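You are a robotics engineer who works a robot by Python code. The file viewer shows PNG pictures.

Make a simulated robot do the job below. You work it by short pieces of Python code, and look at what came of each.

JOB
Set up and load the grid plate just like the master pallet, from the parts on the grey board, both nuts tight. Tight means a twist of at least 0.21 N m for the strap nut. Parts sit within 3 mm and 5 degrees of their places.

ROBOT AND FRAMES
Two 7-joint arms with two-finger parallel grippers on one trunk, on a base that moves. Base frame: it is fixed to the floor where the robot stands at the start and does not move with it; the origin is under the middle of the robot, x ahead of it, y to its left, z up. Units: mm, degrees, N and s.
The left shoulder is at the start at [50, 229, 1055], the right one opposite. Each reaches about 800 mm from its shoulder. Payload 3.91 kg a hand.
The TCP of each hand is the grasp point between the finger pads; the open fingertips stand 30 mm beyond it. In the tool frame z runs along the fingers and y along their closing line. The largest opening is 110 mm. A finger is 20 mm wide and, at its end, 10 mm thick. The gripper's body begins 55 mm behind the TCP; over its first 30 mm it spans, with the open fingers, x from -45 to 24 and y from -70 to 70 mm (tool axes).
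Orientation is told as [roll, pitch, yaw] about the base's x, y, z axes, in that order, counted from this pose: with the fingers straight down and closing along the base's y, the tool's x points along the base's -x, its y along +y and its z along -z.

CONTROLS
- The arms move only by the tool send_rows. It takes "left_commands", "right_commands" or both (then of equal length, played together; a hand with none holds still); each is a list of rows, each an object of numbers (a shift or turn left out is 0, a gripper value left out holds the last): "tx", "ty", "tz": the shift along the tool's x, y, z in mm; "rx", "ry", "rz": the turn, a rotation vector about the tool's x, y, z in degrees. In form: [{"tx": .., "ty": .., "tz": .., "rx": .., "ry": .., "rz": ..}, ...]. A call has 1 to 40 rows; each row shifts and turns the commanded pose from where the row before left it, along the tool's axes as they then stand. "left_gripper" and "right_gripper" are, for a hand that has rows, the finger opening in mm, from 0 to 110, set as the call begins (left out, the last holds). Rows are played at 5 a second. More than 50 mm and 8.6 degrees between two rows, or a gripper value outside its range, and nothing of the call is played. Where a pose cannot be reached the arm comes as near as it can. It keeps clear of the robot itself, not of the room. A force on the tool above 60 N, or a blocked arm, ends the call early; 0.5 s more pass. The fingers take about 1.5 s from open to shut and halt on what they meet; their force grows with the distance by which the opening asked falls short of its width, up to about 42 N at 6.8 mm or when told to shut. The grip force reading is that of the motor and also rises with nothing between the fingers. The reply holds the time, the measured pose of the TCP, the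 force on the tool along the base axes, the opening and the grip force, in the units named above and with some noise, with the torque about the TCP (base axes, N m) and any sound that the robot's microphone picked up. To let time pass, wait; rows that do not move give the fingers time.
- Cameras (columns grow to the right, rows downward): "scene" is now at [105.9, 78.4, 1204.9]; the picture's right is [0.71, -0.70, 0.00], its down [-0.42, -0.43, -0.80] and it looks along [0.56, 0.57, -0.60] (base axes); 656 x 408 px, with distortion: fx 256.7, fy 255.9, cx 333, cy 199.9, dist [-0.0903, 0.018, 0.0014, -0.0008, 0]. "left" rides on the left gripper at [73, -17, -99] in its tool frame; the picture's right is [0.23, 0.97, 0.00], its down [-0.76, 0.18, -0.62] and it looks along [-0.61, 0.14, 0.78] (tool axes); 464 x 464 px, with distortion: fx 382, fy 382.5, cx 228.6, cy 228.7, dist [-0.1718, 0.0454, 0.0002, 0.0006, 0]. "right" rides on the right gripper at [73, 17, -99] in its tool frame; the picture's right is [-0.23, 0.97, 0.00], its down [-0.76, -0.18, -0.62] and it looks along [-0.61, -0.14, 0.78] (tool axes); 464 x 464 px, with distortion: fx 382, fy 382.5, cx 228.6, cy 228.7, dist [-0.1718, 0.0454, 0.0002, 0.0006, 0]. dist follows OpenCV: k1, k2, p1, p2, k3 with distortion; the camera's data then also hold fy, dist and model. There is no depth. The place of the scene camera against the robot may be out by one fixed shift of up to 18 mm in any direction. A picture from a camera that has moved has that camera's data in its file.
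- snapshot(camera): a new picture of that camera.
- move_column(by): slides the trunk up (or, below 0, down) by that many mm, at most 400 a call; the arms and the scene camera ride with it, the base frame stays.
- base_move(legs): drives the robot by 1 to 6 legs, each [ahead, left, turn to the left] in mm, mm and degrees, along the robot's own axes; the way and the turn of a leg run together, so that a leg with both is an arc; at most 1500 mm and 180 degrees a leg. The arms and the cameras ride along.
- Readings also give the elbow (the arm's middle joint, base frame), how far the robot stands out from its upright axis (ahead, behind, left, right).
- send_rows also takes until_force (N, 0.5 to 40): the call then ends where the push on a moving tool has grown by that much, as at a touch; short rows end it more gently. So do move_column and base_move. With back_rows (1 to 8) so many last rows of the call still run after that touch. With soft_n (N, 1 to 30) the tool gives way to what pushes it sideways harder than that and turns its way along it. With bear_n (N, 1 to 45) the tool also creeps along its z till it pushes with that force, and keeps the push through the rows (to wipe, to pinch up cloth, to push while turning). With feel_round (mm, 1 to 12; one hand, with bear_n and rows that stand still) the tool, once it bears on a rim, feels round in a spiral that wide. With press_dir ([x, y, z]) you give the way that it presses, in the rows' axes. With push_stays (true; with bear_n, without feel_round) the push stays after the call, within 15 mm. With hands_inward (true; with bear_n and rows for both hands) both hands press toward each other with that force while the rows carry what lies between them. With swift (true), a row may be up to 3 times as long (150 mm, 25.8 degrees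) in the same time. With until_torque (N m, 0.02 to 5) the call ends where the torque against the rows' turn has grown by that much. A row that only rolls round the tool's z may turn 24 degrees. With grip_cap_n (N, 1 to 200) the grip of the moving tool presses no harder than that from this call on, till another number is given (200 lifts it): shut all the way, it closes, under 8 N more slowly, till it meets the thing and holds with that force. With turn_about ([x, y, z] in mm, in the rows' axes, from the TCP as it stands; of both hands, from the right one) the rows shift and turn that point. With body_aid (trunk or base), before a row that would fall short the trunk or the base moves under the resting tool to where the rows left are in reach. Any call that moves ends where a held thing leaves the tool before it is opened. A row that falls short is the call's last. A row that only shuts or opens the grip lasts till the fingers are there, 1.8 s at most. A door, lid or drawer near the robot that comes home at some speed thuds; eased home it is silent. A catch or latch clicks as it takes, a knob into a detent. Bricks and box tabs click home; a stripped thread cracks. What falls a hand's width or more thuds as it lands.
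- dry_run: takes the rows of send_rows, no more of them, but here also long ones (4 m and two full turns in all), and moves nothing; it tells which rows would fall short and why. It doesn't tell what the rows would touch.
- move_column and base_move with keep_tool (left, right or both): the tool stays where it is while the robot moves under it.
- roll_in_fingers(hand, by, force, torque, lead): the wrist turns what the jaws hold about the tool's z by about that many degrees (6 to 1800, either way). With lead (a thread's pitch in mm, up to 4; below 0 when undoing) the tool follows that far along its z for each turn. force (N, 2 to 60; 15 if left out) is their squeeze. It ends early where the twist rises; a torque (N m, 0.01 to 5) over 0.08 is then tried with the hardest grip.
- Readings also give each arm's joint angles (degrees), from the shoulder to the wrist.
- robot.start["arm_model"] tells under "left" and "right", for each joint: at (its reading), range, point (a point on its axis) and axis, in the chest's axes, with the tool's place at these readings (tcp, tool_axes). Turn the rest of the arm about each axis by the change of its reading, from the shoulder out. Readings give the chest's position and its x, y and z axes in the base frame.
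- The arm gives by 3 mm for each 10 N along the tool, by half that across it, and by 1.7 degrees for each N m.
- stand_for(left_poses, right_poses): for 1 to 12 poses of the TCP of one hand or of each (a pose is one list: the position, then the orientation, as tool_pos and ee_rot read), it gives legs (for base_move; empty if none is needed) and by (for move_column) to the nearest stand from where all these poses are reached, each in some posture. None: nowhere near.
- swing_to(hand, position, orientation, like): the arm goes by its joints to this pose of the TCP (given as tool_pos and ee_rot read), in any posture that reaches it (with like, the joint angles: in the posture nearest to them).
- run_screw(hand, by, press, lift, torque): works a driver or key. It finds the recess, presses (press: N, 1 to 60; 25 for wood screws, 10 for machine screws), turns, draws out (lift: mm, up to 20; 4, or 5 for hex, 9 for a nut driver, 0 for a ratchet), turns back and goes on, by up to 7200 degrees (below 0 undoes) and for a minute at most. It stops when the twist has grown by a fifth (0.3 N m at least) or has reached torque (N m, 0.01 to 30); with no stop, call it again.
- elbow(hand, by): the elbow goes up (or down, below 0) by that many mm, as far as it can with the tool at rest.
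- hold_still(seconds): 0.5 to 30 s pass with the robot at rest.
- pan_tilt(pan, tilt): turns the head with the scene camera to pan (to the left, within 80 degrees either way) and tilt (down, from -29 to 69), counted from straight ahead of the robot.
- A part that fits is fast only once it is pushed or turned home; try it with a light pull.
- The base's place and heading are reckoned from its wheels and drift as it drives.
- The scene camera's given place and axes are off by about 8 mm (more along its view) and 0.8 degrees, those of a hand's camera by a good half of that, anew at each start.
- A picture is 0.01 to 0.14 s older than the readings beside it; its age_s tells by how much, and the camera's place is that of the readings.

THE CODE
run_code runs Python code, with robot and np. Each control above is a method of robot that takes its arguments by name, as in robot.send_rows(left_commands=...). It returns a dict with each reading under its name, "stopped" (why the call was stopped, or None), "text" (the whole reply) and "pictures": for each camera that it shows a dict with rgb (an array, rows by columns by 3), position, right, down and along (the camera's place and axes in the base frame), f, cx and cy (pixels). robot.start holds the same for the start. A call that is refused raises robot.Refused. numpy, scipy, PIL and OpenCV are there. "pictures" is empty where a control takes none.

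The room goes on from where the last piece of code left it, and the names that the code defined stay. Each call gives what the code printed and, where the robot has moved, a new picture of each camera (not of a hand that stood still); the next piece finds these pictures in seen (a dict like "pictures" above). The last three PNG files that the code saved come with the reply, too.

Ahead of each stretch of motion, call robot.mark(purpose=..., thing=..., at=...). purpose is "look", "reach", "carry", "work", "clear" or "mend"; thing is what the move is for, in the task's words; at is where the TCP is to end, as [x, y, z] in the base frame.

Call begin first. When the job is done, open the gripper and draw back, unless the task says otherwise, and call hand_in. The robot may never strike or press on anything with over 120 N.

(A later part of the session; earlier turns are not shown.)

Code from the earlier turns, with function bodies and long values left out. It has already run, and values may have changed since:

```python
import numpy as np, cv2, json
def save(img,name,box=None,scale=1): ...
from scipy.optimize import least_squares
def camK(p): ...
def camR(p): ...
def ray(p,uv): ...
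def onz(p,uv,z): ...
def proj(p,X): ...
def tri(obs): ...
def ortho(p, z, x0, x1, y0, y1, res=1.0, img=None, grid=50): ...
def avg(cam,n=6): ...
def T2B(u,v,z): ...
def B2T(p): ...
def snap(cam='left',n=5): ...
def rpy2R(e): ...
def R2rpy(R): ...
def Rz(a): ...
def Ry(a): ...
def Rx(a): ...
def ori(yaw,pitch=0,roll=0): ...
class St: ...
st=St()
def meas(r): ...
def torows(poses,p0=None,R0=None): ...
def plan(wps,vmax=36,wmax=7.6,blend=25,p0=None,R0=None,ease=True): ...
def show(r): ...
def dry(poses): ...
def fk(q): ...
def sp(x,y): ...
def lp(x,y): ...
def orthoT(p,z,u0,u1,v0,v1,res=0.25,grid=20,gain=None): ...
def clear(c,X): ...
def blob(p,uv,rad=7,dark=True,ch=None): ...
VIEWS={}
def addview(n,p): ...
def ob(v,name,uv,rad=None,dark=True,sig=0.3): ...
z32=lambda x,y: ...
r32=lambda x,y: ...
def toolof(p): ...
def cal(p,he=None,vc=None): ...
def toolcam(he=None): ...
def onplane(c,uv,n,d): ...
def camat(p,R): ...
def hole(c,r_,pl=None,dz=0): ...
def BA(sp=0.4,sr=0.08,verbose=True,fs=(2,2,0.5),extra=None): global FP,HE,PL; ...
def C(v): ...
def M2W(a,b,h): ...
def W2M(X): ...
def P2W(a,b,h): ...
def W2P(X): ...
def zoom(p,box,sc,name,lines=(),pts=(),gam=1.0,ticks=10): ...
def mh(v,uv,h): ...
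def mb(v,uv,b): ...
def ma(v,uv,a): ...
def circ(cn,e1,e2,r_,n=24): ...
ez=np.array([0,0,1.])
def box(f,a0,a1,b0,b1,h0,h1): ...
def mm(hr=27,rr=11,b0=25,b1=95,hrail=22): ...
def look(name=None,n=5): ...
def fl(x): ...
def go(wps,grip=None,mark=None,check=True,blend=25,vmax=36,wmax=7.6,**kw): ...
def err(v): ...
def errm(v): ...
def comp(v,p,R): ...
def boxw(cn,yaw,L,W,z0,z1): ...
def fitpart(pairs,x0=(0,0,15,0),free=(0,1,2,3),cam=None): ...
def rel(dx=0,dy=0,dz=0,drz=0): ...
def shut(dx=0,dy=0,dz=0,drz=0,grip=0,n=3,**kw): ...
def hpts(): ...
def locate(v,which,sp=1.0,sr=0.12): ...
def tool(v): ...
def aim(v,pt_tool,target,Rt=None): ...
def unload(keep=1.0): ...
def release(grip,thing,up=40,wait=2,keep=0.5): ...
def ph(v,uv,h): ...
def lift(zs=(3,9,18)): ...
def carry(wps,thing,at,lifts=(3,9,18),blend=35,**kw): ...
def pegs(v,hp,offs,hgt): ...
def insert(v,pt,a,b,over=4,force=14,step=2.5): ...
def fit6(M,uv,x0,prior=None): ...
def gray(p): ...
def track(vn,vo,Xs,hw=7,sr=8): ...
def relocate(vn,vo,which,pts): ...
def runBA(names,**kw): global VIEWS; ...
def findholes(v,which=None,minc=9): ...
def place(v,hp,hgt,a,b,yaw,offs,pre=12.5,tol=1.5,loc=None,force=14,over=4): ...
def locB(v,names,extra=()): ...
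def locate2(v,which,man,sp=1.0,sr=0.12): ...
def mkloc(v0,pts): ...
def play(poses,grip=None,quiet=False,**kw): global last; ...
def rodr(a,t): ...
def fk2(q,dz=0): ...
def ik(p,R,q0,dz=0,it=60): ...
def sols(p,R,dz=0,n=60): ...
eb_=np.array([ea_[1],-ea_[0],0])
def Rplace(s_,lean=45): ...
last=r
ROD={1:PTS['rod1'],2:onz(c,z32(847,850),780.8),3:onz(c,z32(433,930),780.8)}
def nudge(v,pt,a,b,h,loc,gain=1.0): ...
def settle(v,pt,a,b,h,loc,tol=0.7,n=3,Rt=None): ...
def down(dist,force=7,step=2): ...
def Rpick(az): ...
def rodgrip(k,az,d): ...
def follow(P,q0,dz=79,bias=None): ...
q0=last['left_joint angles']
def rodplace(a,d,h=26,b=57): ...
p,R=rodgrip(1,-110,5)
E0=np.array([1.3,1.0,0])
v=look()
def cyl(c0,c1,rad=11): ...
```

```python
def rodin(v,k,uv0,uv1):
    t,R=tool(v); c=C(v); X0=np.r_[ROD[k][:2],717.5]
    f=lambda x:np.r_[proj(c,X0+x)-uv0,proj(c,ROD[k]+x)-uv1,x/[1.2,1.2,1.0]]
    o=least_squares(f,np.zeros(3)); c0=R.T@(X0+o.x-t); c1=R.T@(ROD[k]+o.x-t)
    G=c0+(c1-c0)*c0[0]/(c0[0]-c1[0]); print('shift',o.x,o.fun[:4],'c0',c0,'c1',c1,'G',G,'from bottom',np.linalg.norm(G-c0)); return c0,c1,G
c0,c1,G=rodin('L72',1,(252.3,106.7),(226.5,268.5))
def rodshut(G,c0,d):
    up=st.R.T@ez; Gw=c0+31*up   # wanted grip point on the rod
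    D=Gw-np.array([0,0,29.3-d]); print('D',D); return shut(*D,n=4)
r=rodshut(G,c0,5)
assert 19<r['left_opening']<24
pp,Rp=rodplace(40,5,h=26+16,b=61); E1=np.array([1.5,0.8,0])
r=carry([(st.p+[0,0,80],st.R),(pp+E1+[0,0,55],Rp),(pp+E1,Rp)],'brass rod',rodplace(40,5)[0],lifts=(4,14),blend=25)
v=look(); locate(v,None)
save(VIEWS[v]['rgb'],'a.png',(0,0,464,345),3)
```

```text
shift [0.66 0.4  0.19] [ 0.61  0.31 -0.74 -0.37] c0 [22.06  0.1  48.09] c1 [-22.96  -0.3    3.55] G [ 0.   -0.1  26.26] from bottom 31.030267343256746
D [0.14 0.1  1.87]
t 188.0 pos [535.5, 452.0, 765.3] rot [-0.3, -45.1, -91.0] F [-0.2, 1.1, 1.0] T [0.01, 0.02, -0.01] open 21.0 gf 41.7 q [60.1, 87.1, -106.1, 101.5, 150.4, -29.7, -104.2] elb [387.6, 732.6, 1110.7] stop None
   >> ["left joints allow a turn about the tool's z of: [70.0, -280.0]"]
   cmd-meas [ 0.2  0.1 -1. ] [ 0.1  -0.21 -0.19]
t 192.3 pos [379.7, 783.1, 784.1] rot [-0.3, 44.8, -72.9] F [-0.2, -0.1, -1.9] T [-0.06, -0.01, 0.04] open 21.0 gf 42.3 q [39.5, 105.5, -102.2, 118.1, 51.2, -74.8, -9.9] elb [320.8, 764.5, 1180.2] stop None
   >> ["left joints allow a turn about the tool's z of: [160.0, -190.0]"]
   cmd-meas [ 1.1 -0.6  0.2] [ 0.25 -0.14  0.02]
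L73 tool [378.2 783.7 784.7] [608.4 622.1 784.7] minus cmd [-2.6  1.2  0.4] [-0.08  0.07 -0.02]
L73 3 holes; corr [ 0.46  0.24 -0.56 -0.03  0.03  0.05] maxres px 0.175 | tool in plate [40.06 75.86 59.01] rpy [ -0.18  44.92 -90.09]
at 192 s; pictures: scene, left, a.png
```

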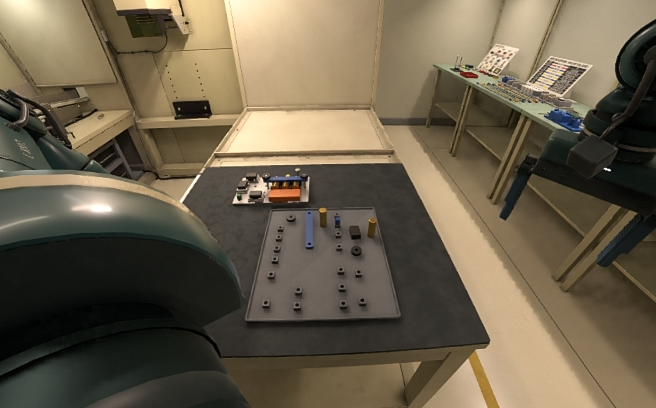

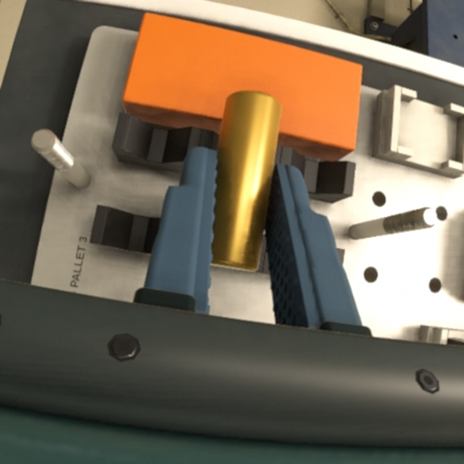

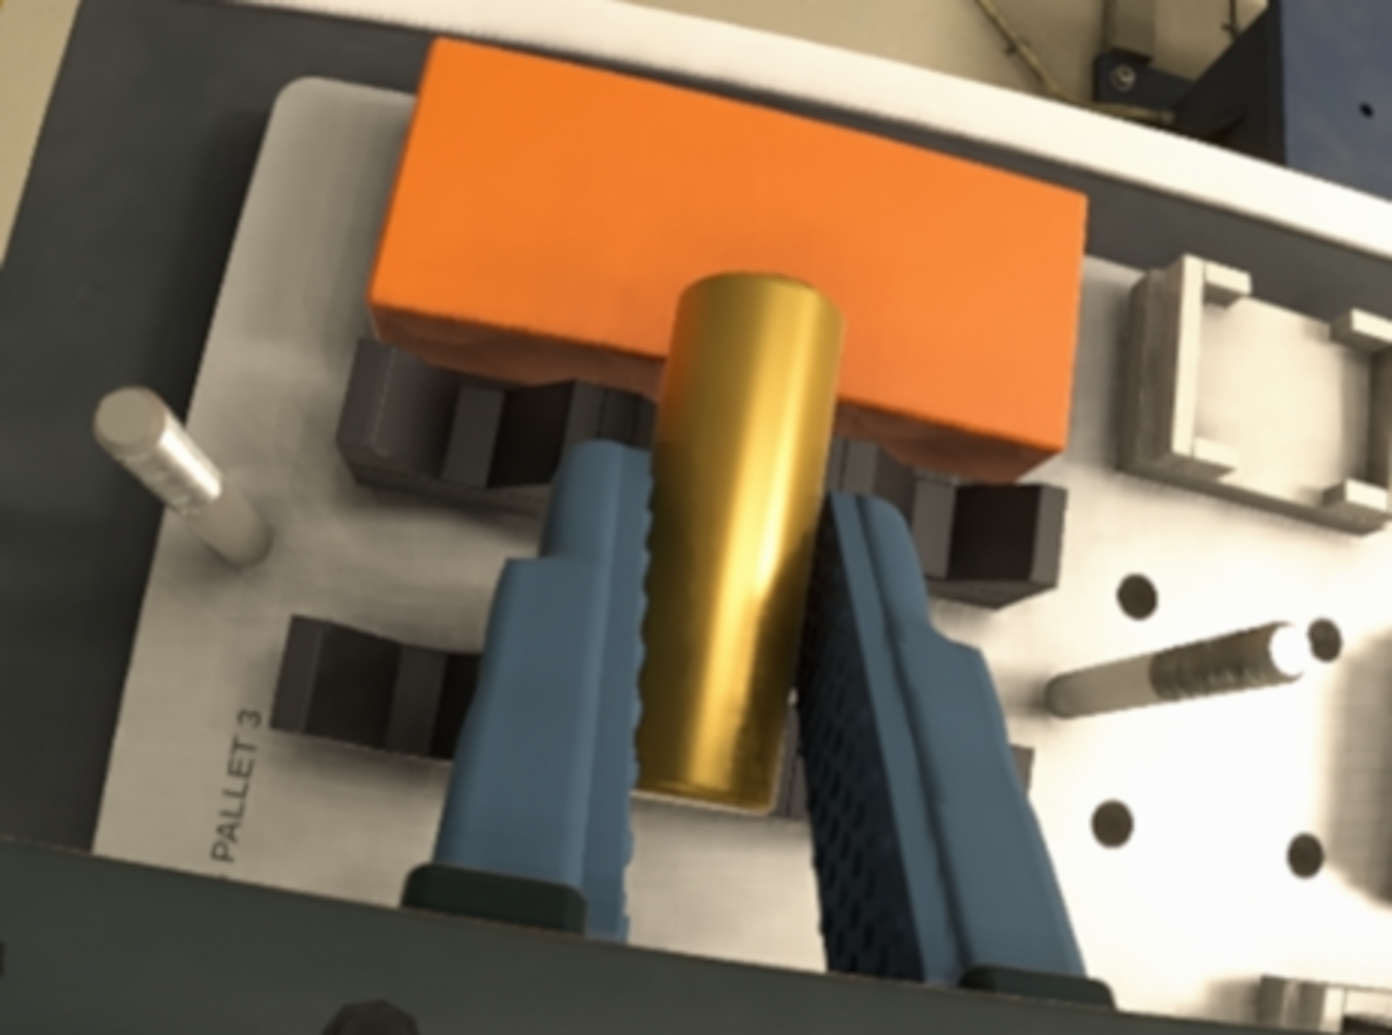

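```python
def rodmodel(x):  # x: bottom-centre x,z ; angle
    c0=np.array([x[0],0,x[1]]); u=np.array([-np.cos(np.radians(x[2])),0,-np.sin(np.radians(x[2]))]); return c0,c0+63.3*u
def sil(c0,c1,cam):
    # silhouette tangent points at both ends and apex of each end
    ax=(c1-c0)/np.linalg.norm(c1-c0); w=np.array(cam['position'])-c0; w-=ax*(w@ax); dist=np.linalg.norm(w); w/=dist; n=np.cross(ax,w); s_=11/dist; c_=np.sqrt(1-s_*s_)
    return [c+11*(s_*w+sg*c_*n) for c in(c0,c1) for sg in(1,-1)]+[c0+11*w,c1+11*w]
def drawrod(v,c0,c1,name,box_=(190,70,310,290),sc=5.5):
    t,R=tool(v); S_=sil(c0,c1,toolcam()); W=lambda X:t+R@X
    zoom(C(v),box_,sc,name,gam=0.8,lines=[[W(x) for x in L] for L in cyl(c0,c1)]+[[W(S_[0]),W(S_[2])],[W(S_[1]),W(S_[3])]])
h0=c0-[0.14,0.1,1.87]; h1=c1-[0.14,0.1,1.87]; h0[1]=h1[1]=0
drawrod('L73',h0,h1,'a.png')
t,R=tool('L73'); print(W2P(t+R@h0),W2P(t+R@h1))
print('fence',[ph('L73',((x+.5)/3-.5,(y+.5)/3-.5),21.3) for x,y in[(370,298),(1066,452),(434,38),(1088,195)]])
print('studs',[ph('L73',((x+.5)/3-.5,(y+.5)/3-.5),60) for x,y in[(127,419),(1292,652)]])
```

```text
[39.99 27.71 41.76] [40.03 91.03 41.51]
fence [array([-13.33,  25.65,  21.3 ]), array([93.55, 26.05, 21.3 ]), array([-13.87, -18.9 ,  21.3 ]), array([ 93.56, -19.5 ,  21.3 ])]
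studs [array([-27.56,  60.4 ,  60.  ]), array([108.21,  60.26,  60.  ])]
at 192 s; pictures: a.png
```

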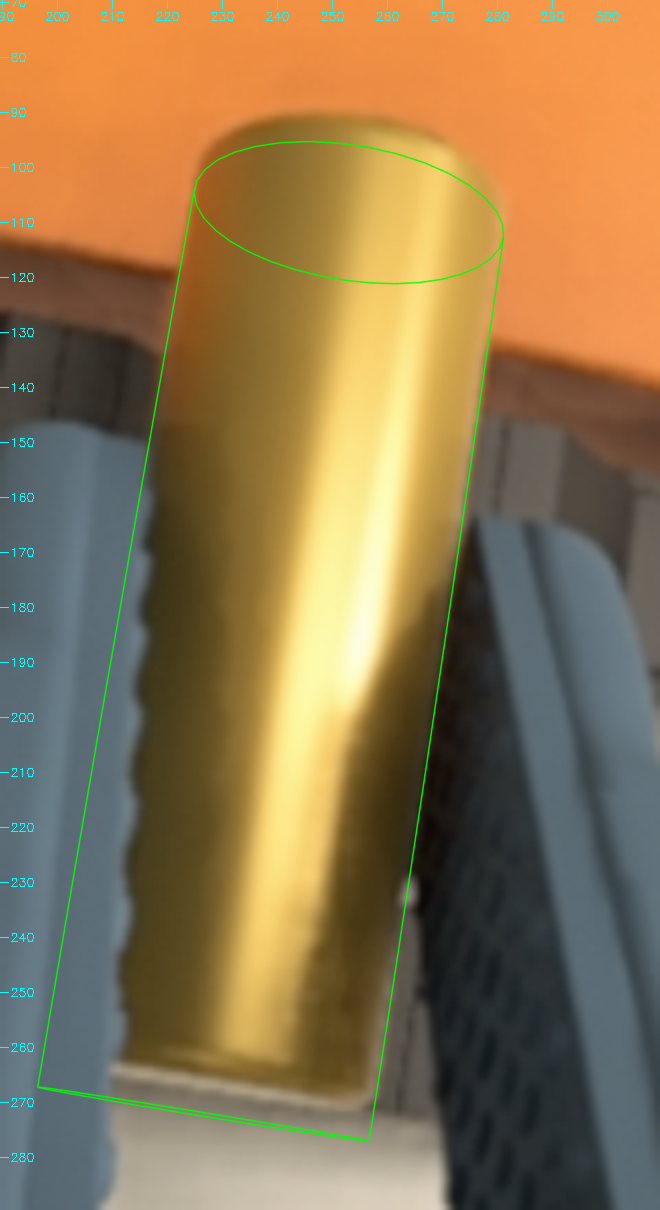

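```python
u_=(h1-h0)/np.linalg.norm(h1-h0); h0=h0-2.1*u_; h1=h1-2.1*u_
RPT=[(-13.5,25.8,21.3),(93.6,25.8,21.3),(-13.7,-19.3,21.3),(93.6,-19.5,21.3),(-13.7,88,22),(-13.7,72,22),(115.65,-18.5,14.5),(93.7,32,22)]
loc=mkloc('L73',RPT)
q=aim('L73',h0,P2W(40,27.7,29))
r=play([(st.p+(q[0]-st.p)*[1,1,f],st.R) for f in(0.3,0.7,1,1)])
v=look(); loc(v); t,R=tool(v); e=W2P(t+R@h0); print(e,W2P(t+R@h1))
if abs(e[0]-40)<1.5 and e[1]>26.3:
    r=down(e[2]-24.5+3,force=6,step=1.5)
    v=look(); loc(v); t,R=tool(v); e=W2P(t+R@h0); print(e,W2P(t+R@h1))
    drawrod(v,h0,h1,'a.png')
```

```text
t 193.2 pos [382.2, 779.3, 772.1] rot [-0.3, 44.8, -72.9] F [0.5, 0.2, -2.2] T [-0.04, -0.03, -0.01] open 21.0 gf 41.8 q [39.0, 103.1, -102.9, 116.5, 50.9, -74.3, -8.3] elb [328.1, 761.0, 1169.7] stop None
   >> ["left joints allow a turn about the tool's z of: [160.0, -180.0]"]
   cmd-meas [-0.7  1.2 -0.6] [ 0.25 -0.14  0.02]
L74 tool [382.  781.6 772.9] [611.4 619.  772.9] minus cmd [0.5 1.1 1.4] [-0.15 -0.09 -0.09]
L74 2 holes 6 pts; corr [-2.18 -0.89 -0.62 -0.03  0.05  0.09] maxres px 0.5 | tool in plate [40.18 79.22 47.15] rpy [ -0.03  44.82 -90.02]
[40.17 28.99 29.82] [40.17 92.31 29.68]
t 195.0 pos [382.1, 780.4, 766.6] rot [-0.3, 45.2, -72.8] F [-0.3, 0.8, -0.9] T [0.0, 0.02, 0.01] open 21.0 gf 42.0 q [38.6, 102.1, -103.2, 115.7, 50.6, -74.1, -7.6] elb [331.8, 762.2, 1166.9] stop stopped in row 6 (left hand): the force on the tool changed by as much as was asked; the commanded pose now lies on the row's line, as far along as the tool got
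   >> ["left joints allow a turn about the tool's z of: [160.0, -180.0]", "stopped in row 6 (left hand): the force on the tool changed by as much as was asked; the commanded pose now lies on the row's line, as far along as the tool got"]
   cmd-meas [0. 0. 0.] [0. 0. 0.]
L75 tool [379.  780.6 767.1] [608.2 618.9 767.1] minus cmd [-3.1  0.2  0.5] [-0.03 -0.13 -0.02]
L75 2 holes 6 pts; corr [ 0.19  0.65  0.06 -0.02  0.02 -0.  ] maxres px 0.7 | tool in plate [39.71 78.55 42.09] rpy [ -0.17  45.12 -90.05]
[39.62 28.23 25.02] [39.69 91.56 24.55]
at 195 s; pictures: scene, left, a.png
```

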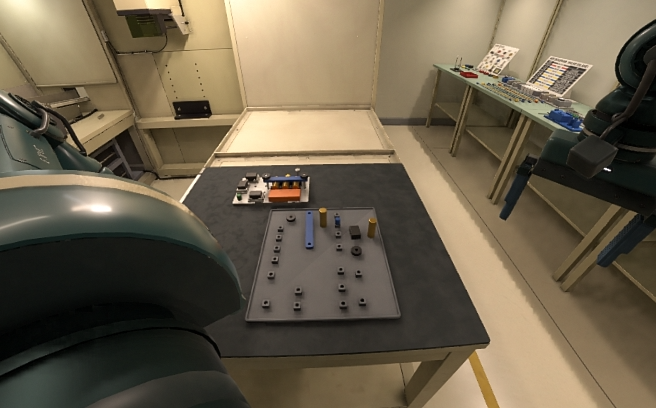

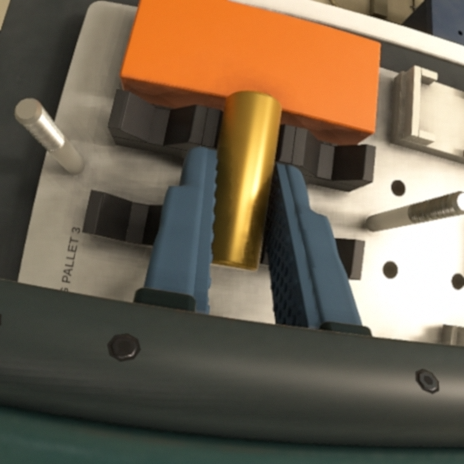

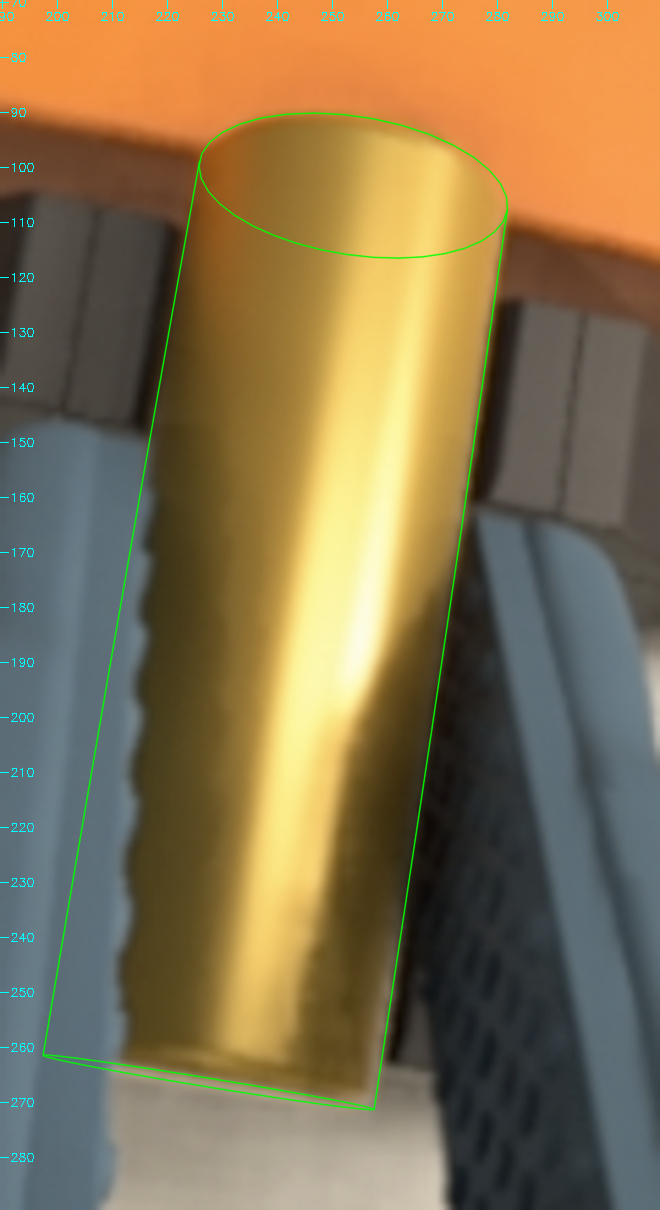

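```python
def slide(dist,force=4,step=1.2):
    p0=st.p.copy(); return play([(p0-eb_*x,st.R) for x in np.linspace(0,dist,int(np.ceil(dist/step))+1)[1:]],until_force=force)
r=slide(5)
v=look(); loc(v); t,R=tool(v); e=W2P(t+R@h0); print(e,W2P(t+R@h1))
drawrod(v,h0,h1,'a.png')
```

```text
t 196.3 pos [379.1, 782.4, 766.4] rot [-0.3, 44.9, -72.9] F [0.2, -1.4, -1.8] T [-0.12, -0.06, -0.04] open 21.0 gf 41.8 q [38.4, 102.5, -103.3, 115.7, 50.6, -73.3, -7.9] elb [332.0, 762.6, 1166.5] stop None
   >> ["left joints allow a turn about the tool's z of: [160.0, -180.0]"]
   cmd-meas [1.5 2.8 0.2] [0.29 0.09 0.1 ]
L76 tool [378.6 782.2 767.2] [608.3 620.6 767.2] minus cmd [-2.  -3.   0.6] [-0.35 -0.21  0.04]
L76 2 holes 6 pts; corr [-0.27  1.09 -0.09  0.05  0.01 -0.03] maxres px 2.2 | tool in plate [39.55 76.34 42.03] rpy [ -0.16  44.86 -90.02]
[39.43 26.11 24.73] [39.53 89.43 24.55]
at 196 s; pictures: scene, a.png
```

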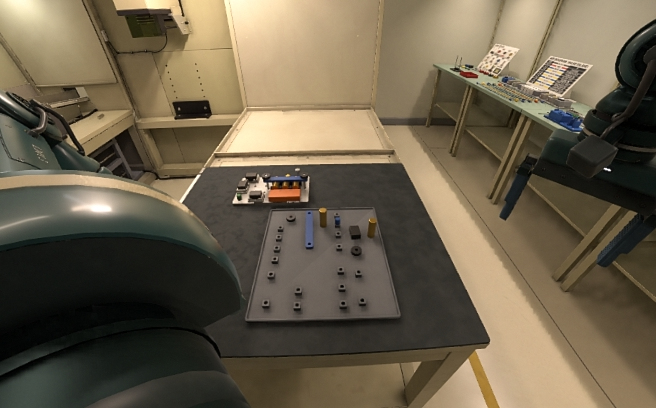

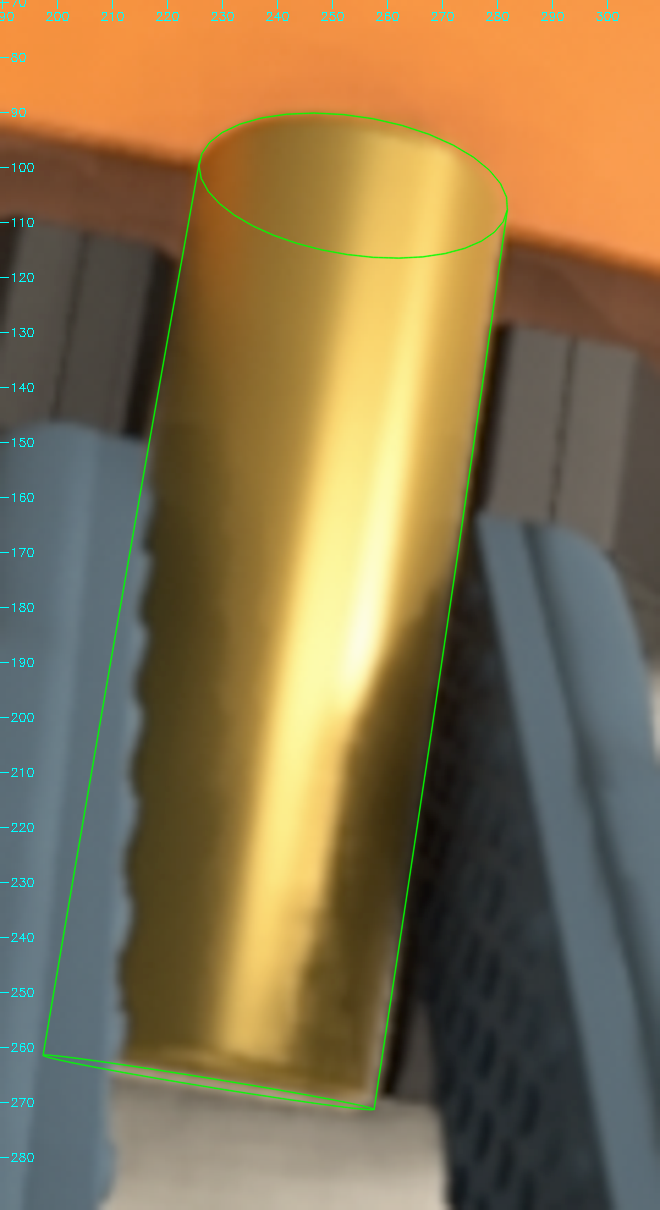

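```python
def release_rod(grip,up=40):
    robot.mark(purpose='clear',thing='brass rod',at=fl(meas(last)[0]+[0,0,up]))
    p0=st.p.copy(); d=-st.R[:,2]*0.6+ez*0.576
    return play([(p0,st.R)]*2+[(p0+d*up*f,st.R) for f in(0.1,0.3,0.6,1.0)],grip=grip)
r=release_rod(30)
v=look(); loc(v)
zoom(C(v),(100,0,420,300),3.5,'b.png',lines=cyl(P2W(40,26,24.7),P2W(40,89.3,24.7)))
p,R=rodgrip(2,-78,4); E0=np.array([1.3,0.0,-0.7])
r=go([(st.p+[0,0,45],st.R),(p+E0+[0,0,80],R),(p+E0+[0,0,25],R),(p+E0,R)],grip=42,blend=25,mark=('reach','brass rod',p))
v=look()
zoom(C(v),(140,60,350,330),4.5,'a.png',gam=0.8,lines=cyl(np.r_[ROD[2][:2],717.5],ROD[2]))
```

```text
t 198.0 pos [384.1, 769.5, 807.0] rot [-0.3, 44.9, -72.9] F [-0.4, -0.3, 0.0] T [-0.01, 0.03, -0.01] open 29.9 gf 0.1 q [39.6, 108.3, -98.1, 122.4, 53.2, -78.8, -11.0] elb [312.0, 763.8, 1192.3] stop None
   >> ["left joints allow a turn about the tool's z of: [160.0, -190.0]"]
   cmd-meas [ 1.7 -0.6 -0.4] [0.29 0.09 0.1 ]
L77 tool [382.6 768.9 808.2] [607.9 606.7 808.2] minus cmd [-3.2 -0.1  1.7] [-0.31 -0.18 -0.05]
L77 2 holes 8 pts; corr [-0.93  0.62 -0.71 -0.   -0.12 -0.  ] maxres px 1.7 | tool in plate [38.59 90.5  82.41] rpy [ -0.03  44.82 -89.99]
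t 201.8 pos [734.6, 518.3, 767.5] rot [-0.1, -45.3, -59.5] F [0.2, -0.3, 0.3] T [0.0, 0.02, 0.03] open 42.1 gf 0.0 q [45.7, 73.8, -78.4, 65.6, 150.1, -33.5, -84.2] elb [422.3, 694.6, 1065.0] stop None
   >> ["left joints allow a turn about the tool's z of: [90.0, -260.0]"]
   cmd-meas [ 2.3 -0.5 -1.8] [0.29 0.09 0.17]
L78 tool [733.7 517.3 769.9] [860.4 256.3 769.9] minus cmd [-3.2 -0.4  4.3] [-0.34 -0.01 -0.09]
at 202 s; pictures: scene, left, b.png, a.png
```

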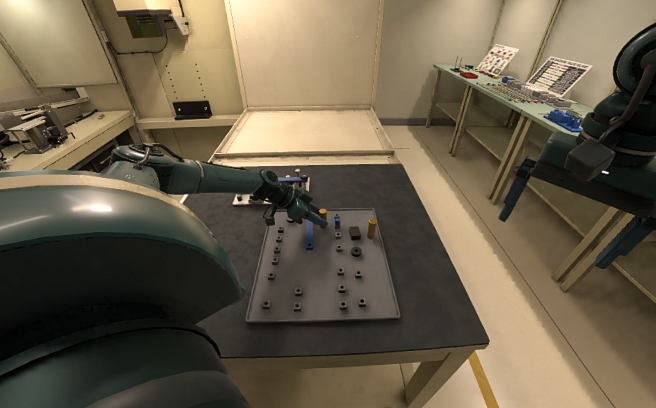

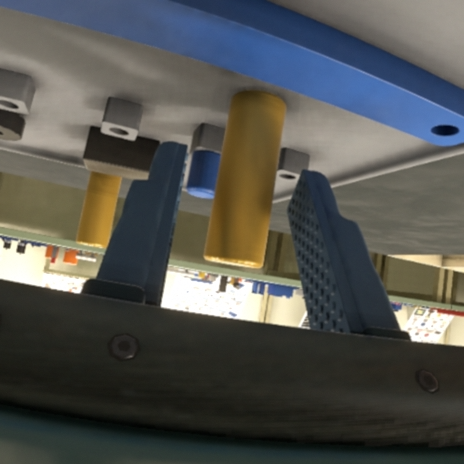

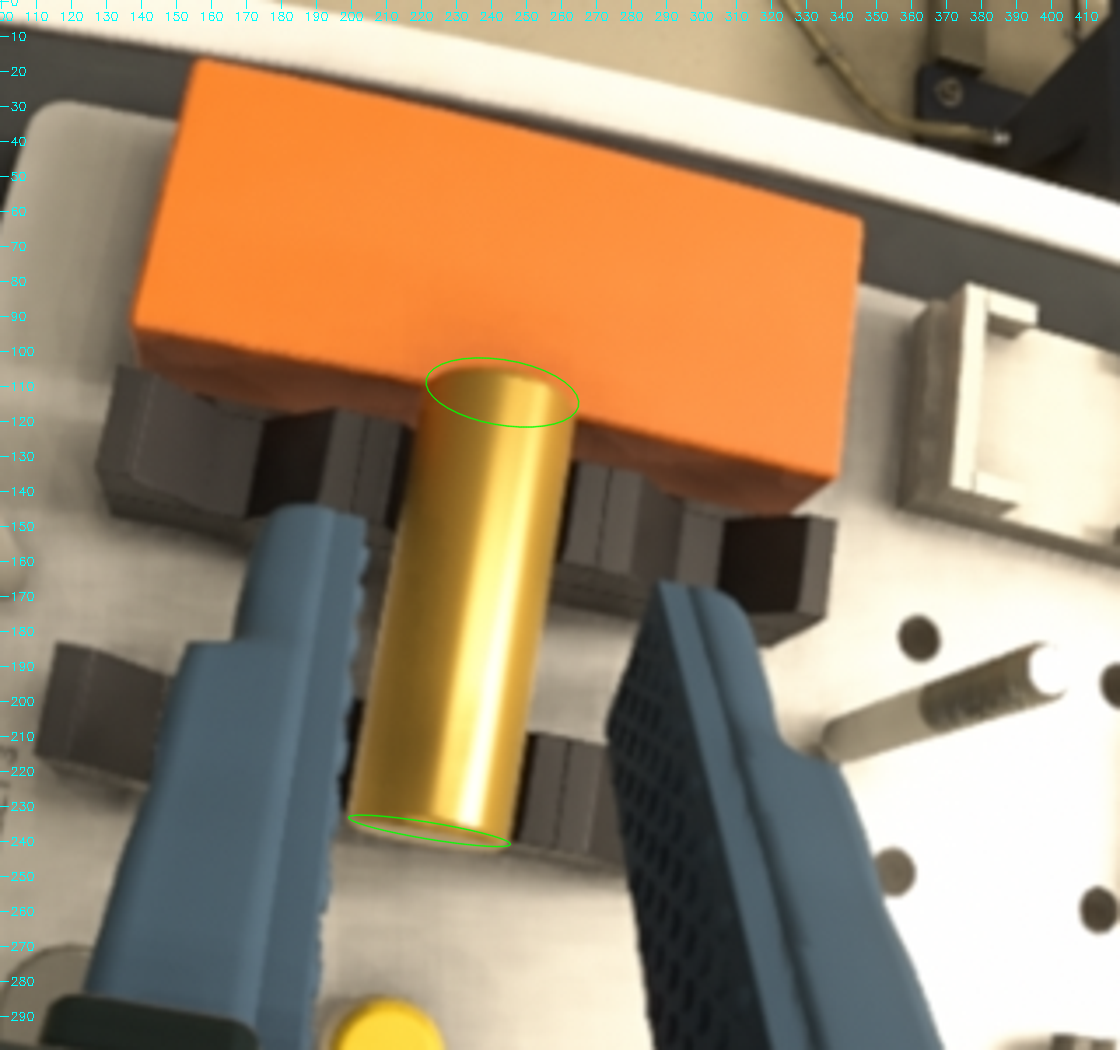

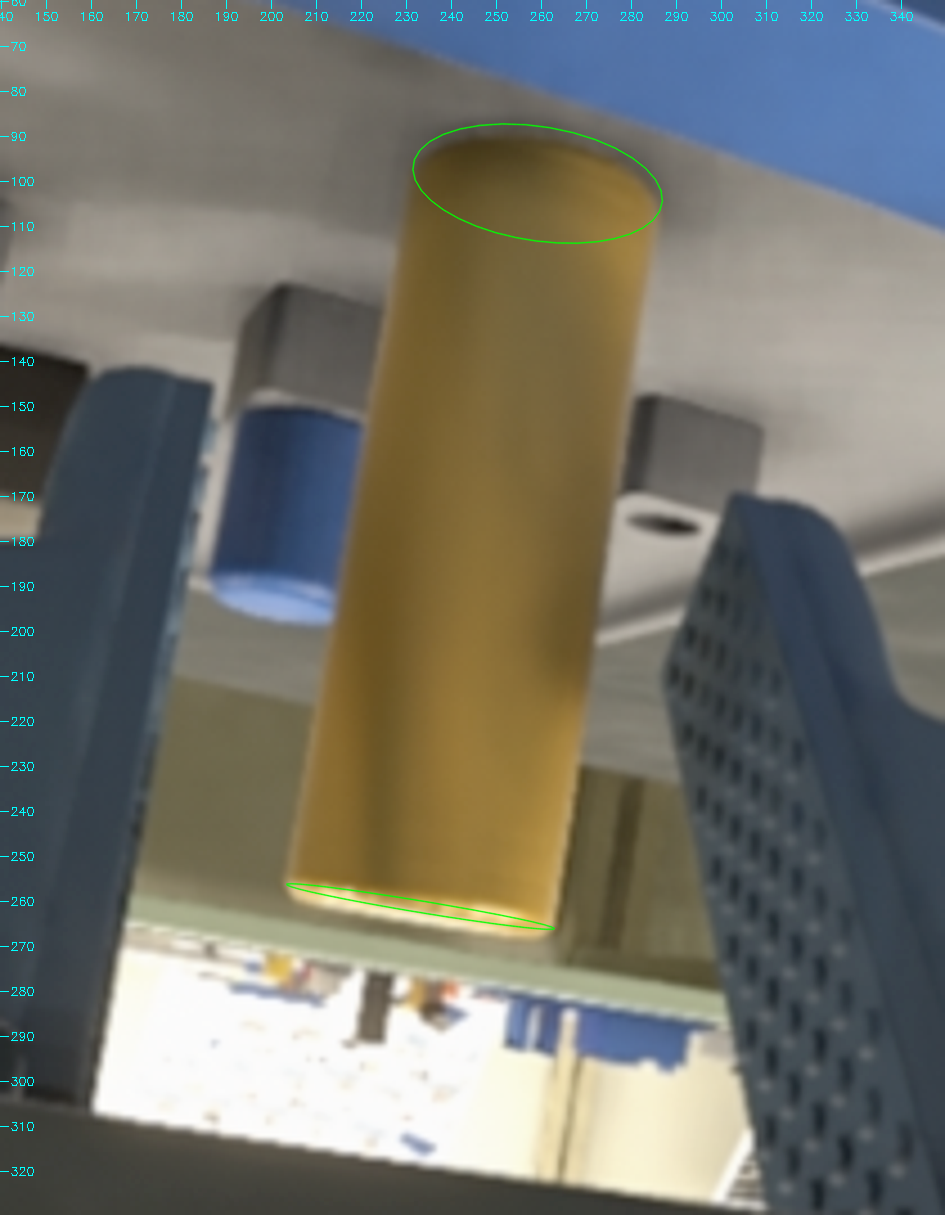

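```python
c0,c1,G=rodin('L78',2,(258.3,103),(232.7,263.3))
up=st.R.T@ez; D=c0+31.5*up-np.array([0,0,29.3-4]); print(D); r=shut(*D,n=4)
assert 19<r['left_opening']<24
h0=c0-D; h1=c1-D; h0[1]=h1[1]=0
pp,Rp=rodplace(76,4,h=24.7+17,b=61); E1=np.array([2.0,0.0,0])
r=carry([(st.p+[0,0,85],st.R),(pp+E1+[0,0,55],Rp),(pp+E1,Rp)],'brass rod',rodplace(76,4)[0],lifts=(4,14),blend=25)
v=look(); locate2(v,'auto',[(W2P(X),uv,0.5) for X,uv,_ in track(v,'L76',[P2W(*q) for q in RPT])])
drawrod(v,h0,h1,'a.png'); t,R=tool(v); print(W2P(t+R@h0),W2P(t+R@h1))
```

```text
shift [ 0.09 -0.11  0.73] [ 0.23 -0.03 -0.17 -0.24] c0 [23.66  2.04 49.59] c1 [-21.33   1.86   5.07] G [-0.    1.94 26.18] from bottom 33.294403639496856
[1.39 2.04 2.02]
t 203.3 pos [736.4, 518.7, 766.8] rot [-0.2, -45.4, -59.6] F [-0.1, -1.9, 1.7] T [-0.07, -0.03, -0.05] open 20.8 gf 41.7 q [45.6, 73.2, -78.0, 64.3, 150.4, -34.2, -84.8] elb [423.4, 691.7, 1064.6] stop None
   >> ["left joints allow a turn about the tool's z of: [90.0, -260.0]"]
   cmd-meas [ 2.4 -0.3 -3.5] [0.42 0.08 0.34]
t 207.9 pos [417.3, 791.8, 786.1] rot [-0.1, 44.4, -73.0] F [-0.5, 0.3, -2.8] T [-0.04, -0.02, 0.0] open 20.8 gf 41.7 q [30.5, 103.9, -90.3, 112.2, 56.0, -73.2, -14.8] elb [337.9, 758.1, 1177.1] stop None
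   >> ["left joints allow a turn about the tool's z of: [160.0, -190.0]"]
   cmd-meas [-1.4 -0.1 -1.4] [0.59 0.11 0.26]
L79 tool [415.9 793.5 786.4] [647.2 619.4 786.4] minus cmd [-0.   1.8  1.7] [-0.49 -0.2  -0.19]
L79 1 holes 4 pts; corr [-0.72 -0.36 -1.03 -0.05  0.02  0.04] maxres px 3.5 | tool in plate [77.6  77.92 60.24] rpy [  0.01  44.43 -90.15]
[77.74 28.71 41.86] [77.57 92.01 42.16]
at 208 s; pictures: scene, left, a.png
```

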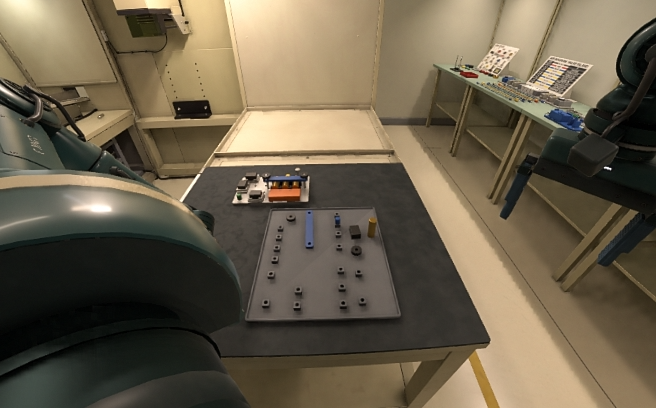

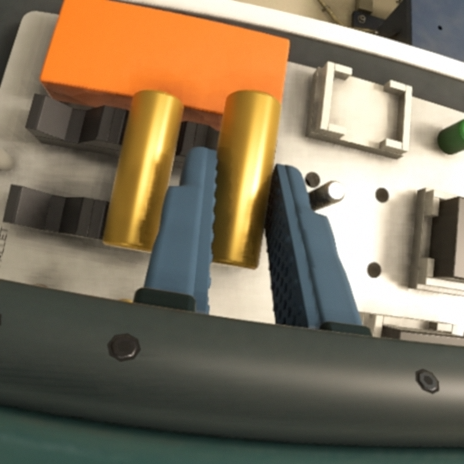

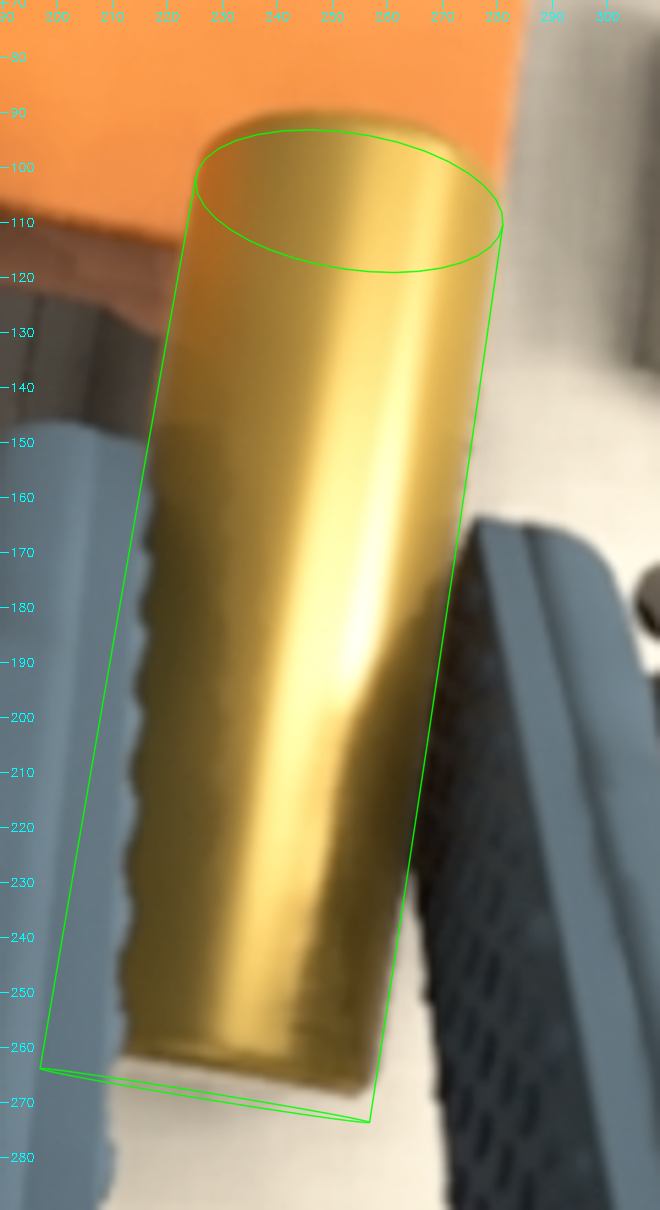

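```python
u_=(h1-h0)/np.linalg.norm(h1-h0); h0=h0-1.55*u_; h1=h1-1.55*u_
def holesat(v,lst,rad):
    c=cal(VIEWS[v]); return [((40*i,40*j,0),blob(VIEWS[v],blob(VIEWS[v],proj(c,hole(i,j)),rad+1),rad),0.3) for i,j in lst]
locate2('L79',None,holesat('L79',[(4,1),(4,2)],9)+[(W2P(X),uv,0.6) for X,uv,_ in track('L79','L77',[P2W(*q) for q in RPT])])
t,R=tool('L79'); print(W2P(t+R@h0),W2P(t+R@h1))
zoom(C('L79'),(0,0,464,300),3,'b.png',pts=hpts()+[P2W(*q) for q in RPT],lines=cyl(P2W(40,26,24.7),P2W(40,89.3,24.7)))
RP2=[(-13.5,25.8,21.3),(-13.7,88,22),(-13.7,72,22),(115.65,-18.5,14.5),(164.35,-18.5,14.5),(164.35,18.5,14.5),(160,40,0),(160,80,0),(93.6,-19.5,21.3),(181.5,35.65,14.5)]
loc=mkloc('L79',RP2)
q=aim('L79',h0,P2W(76,27.7,30),Rplace(1))
r=play([(st.p+(q[0]-st.p)*[1,1,f],q[1]) for f in(0.2,0.6,1,1)])
v=look(); loc(v); t,R=tool(v); e=W2P(t+R@h0); print(e,W2P(t+R@h1))
```

```text
L79 0 holes 6 pts; corr [-0.8  -0.4  -1.17  0.04 -0.    0.04] maxres px 0.7 | tool in plate [77.51 77.93 60.09] rpy [  0.08  44.51 -90.1 ]
[77.66 27.15 41.78] [77.49 90.44 41.99]
t 208.8 pos [414.5, 790.6, 772.6] rot [-0.2, 44.9, -72.7] F [0.5, 0.7, -0.9] T [-0.04, -0.01, 0.01] open 20.8 gf 42.0 q [29.8, 101.7, -90.9, 111.1, 55.5, -73.3, -12.9] elb [342.5, 757.8, 1167.7] stop None
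   >> ["left joints allow a turn about the tool's z of: [160.0, -190.0]"]
   cmd-meas [ 0.2  0.  -0.1] [0.59 0.09 0.04]
L80 tool [413.3 789.2 774.6] [643.4 616.1 774.6] minus cmd [-1.4 -1.4  2.1] [-0.52 -0.22  0.18]
L80 1 holes 8 pts; corr [-1.13  0.83 -1.29 -0.03  0.01 -0.  ] maxres px 0.3 | tool in plate [73.82 80.02 48.19] rpy [ -0.03  44.9  -89.69]
[73.52 29.12 30.22] [73.88 92.41 30.  ]
at 209 s; pictures: scene, left, b.png
```

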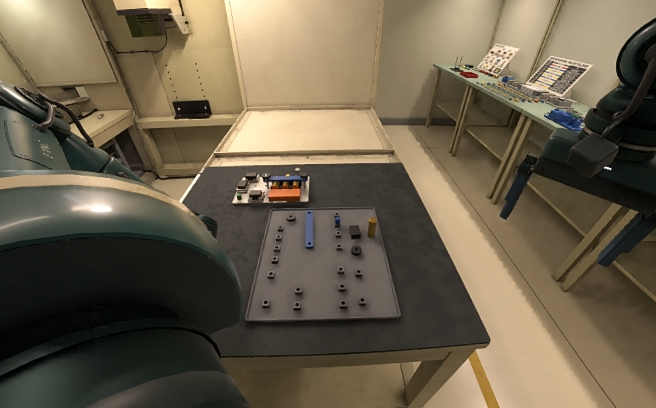

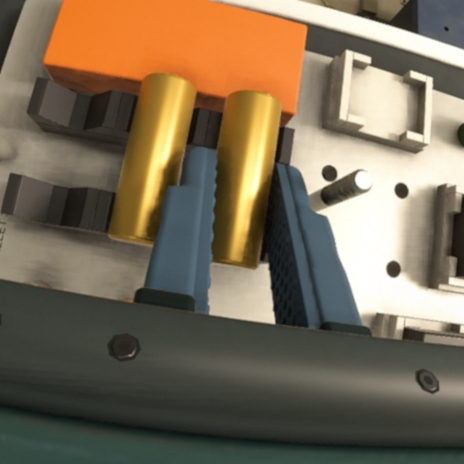

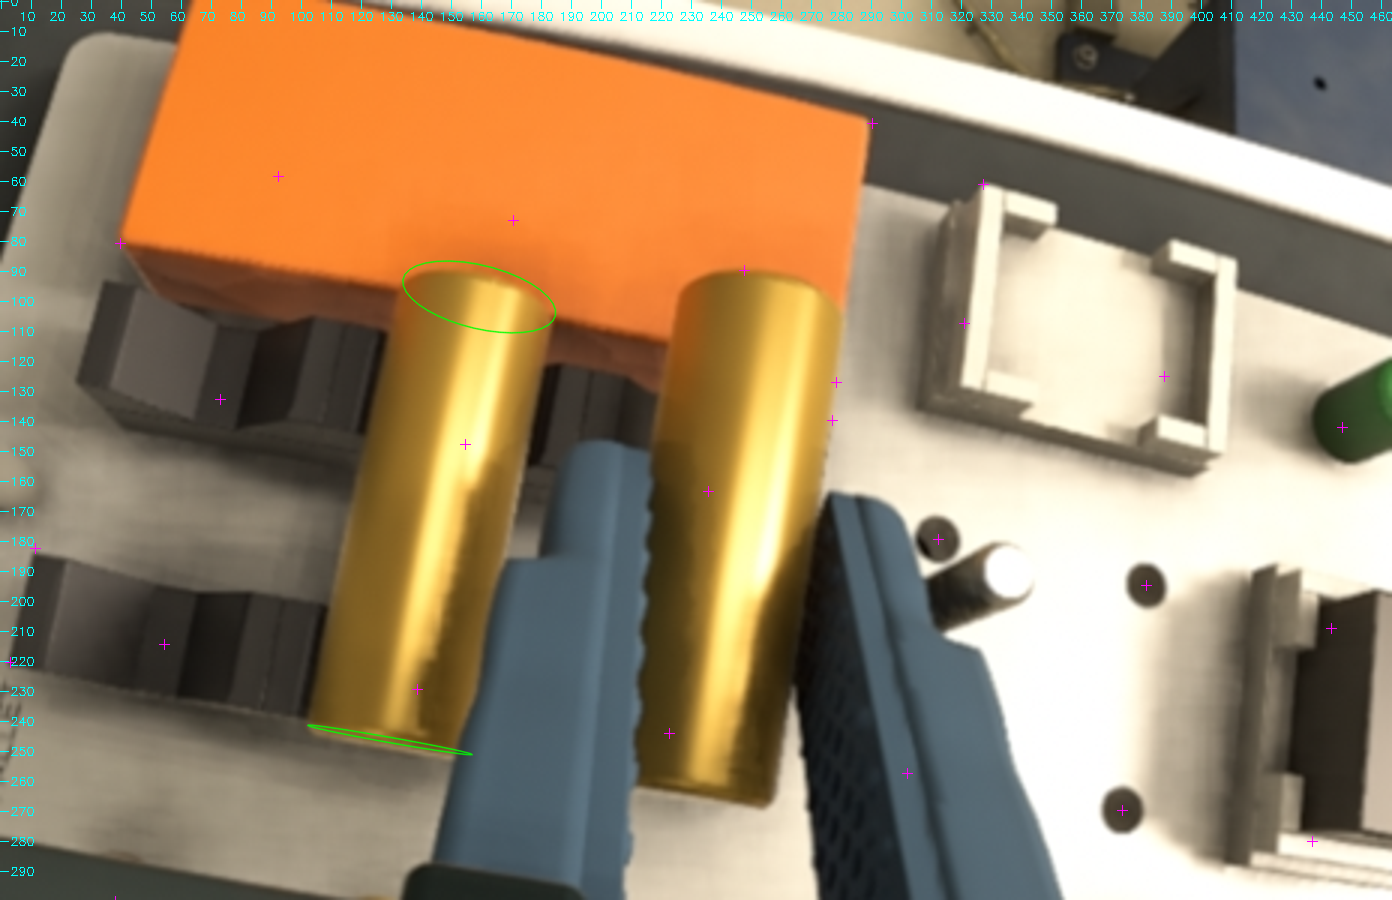

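```python
q=aim('L80',h0,P2W(76,27.8,28)); r=play([q,q],quiet=True)
v=look(); loc(v); t,R=tool(v); e=W2P(t+R@h0); print(e,W2P(t+R@h1))
if abs(e[0]-76)<1.3 and e[1]>26.3:
    r=down(e[2]-24.6+3,force=6,step=1.5)
    v=look(); loc(v); t,R=tool(v); e=W2P(t+R@h0); print(e,W2P(t+R@h1))
    if e[2]<25.6:
        r=slide(e[1]-26+3)
        v=look(); loc(v); t,R=tool(v); e=W2P(t+R@h0); print(e,W2P(t+R@h1))
drawrod(v,h0,h1,'a.png',(110,60,350,290),5)
```

```text
L81 tool [415.8 793.8 772.2] [647.3 619.8 772.2] minus cmd [-0.9  1.2  2. ] [-0.46 -0.36  0.24]
L81 1 holes 7 pts; corr [-1.38 -0.74 -0.54 -0.03  0.04 -0.02] maxres px 0.2 | tool in plate [76.86 77.73 46.6 ] rpy [  0.15  44.93 -89.51]
[76.56 26.81 28.65] [76.97 90.11 28.4 ]
t 211.3 pos [415.5, 791.0, 765.8] rot [-0.1, 45.1, -72.5] F [0.0, 0.0, 0.9] T [-0.03, -0.01, -0.05] open 20.8 gf 41.9 q [29.4, 100.7, -91.1, 109.7, 55.3, -72.6, -12.8] elb [345.2, 755.0, 1164.6] stop stopped in row 5 (left hand): the force on the tool changed by as much as was asked; the commanded pose now lies on the row's line, as far along as the tool got
   >> ["left joints allow a turn about the tool's z of: [160.0, -180.0]", "stopped in row 5 (left hand): the force on the tool changed by as much as was asked; the commanded pose now lies on the row's line, as far along as the tool got"]
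   cmd-meas [0. 0. 0.] [0. 0. 0.]
L82 tool [415.  791.7 769. ] [645.8 618.  769. ] minus cmd [-0.5  0.7  3.2] [-0.17 -0.15  0.02]
L82 1 holes 6 pts; corr [-1.25  0.52 -1.83  0.01 -0.02  0.05] maxres px 0.3 | tool in plate [75.98 78.35 42.06] rpy [  0.05  44.9  -89.66]
[75.72 27.45 24.09] [76.06 90.75 23.87]
t 212.7 pos [414.1, 792.7, 766.7] rot [-0.2, 44.9, -72.5] F [0.6, -1.4, -0.6] T [-0.06, -0.03, -0.03] open 20.8 gf 42.1 q [29.3, 100.8, -91.2, 109.6, 55.3, -72.3, -12.9] elb [346.0, 755.3, 1164.6] stop stopped in row 4 (left hand): the force on the tool changed by as much as was asked; the commanded pose now lies on the row's line, as far along as the tool got
   >> ["left joints allow a turn about the tool's z of: [160.0, -180.0]", "stopped in row 4 (left hand): the force on the tool changed by as much as was asked; the commanded pose now lies on the row's line, as far along as the tool got"]
   cmd-meas [0. 0. 0.] [0. 0. 0.]
L83 tool [414.6 793.5 766. ] [646.  619.8 766. ] minus cmd [ 0.5  0.8 -0.7] [ 0.07 -0.24 -0.05]
L83 1 holes 6 pts; corr [-1.32  0.05  1.04  0.    0.    0.02] maxres px 0.4 | tool in plate [75.9  76.98 41.96] rpy [  0.16  44.9  -89.6 ]
[75.68 26.08 23.98] [76.   89.37 23.77]
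at 213 s; pictures: scene, left, a.png
```

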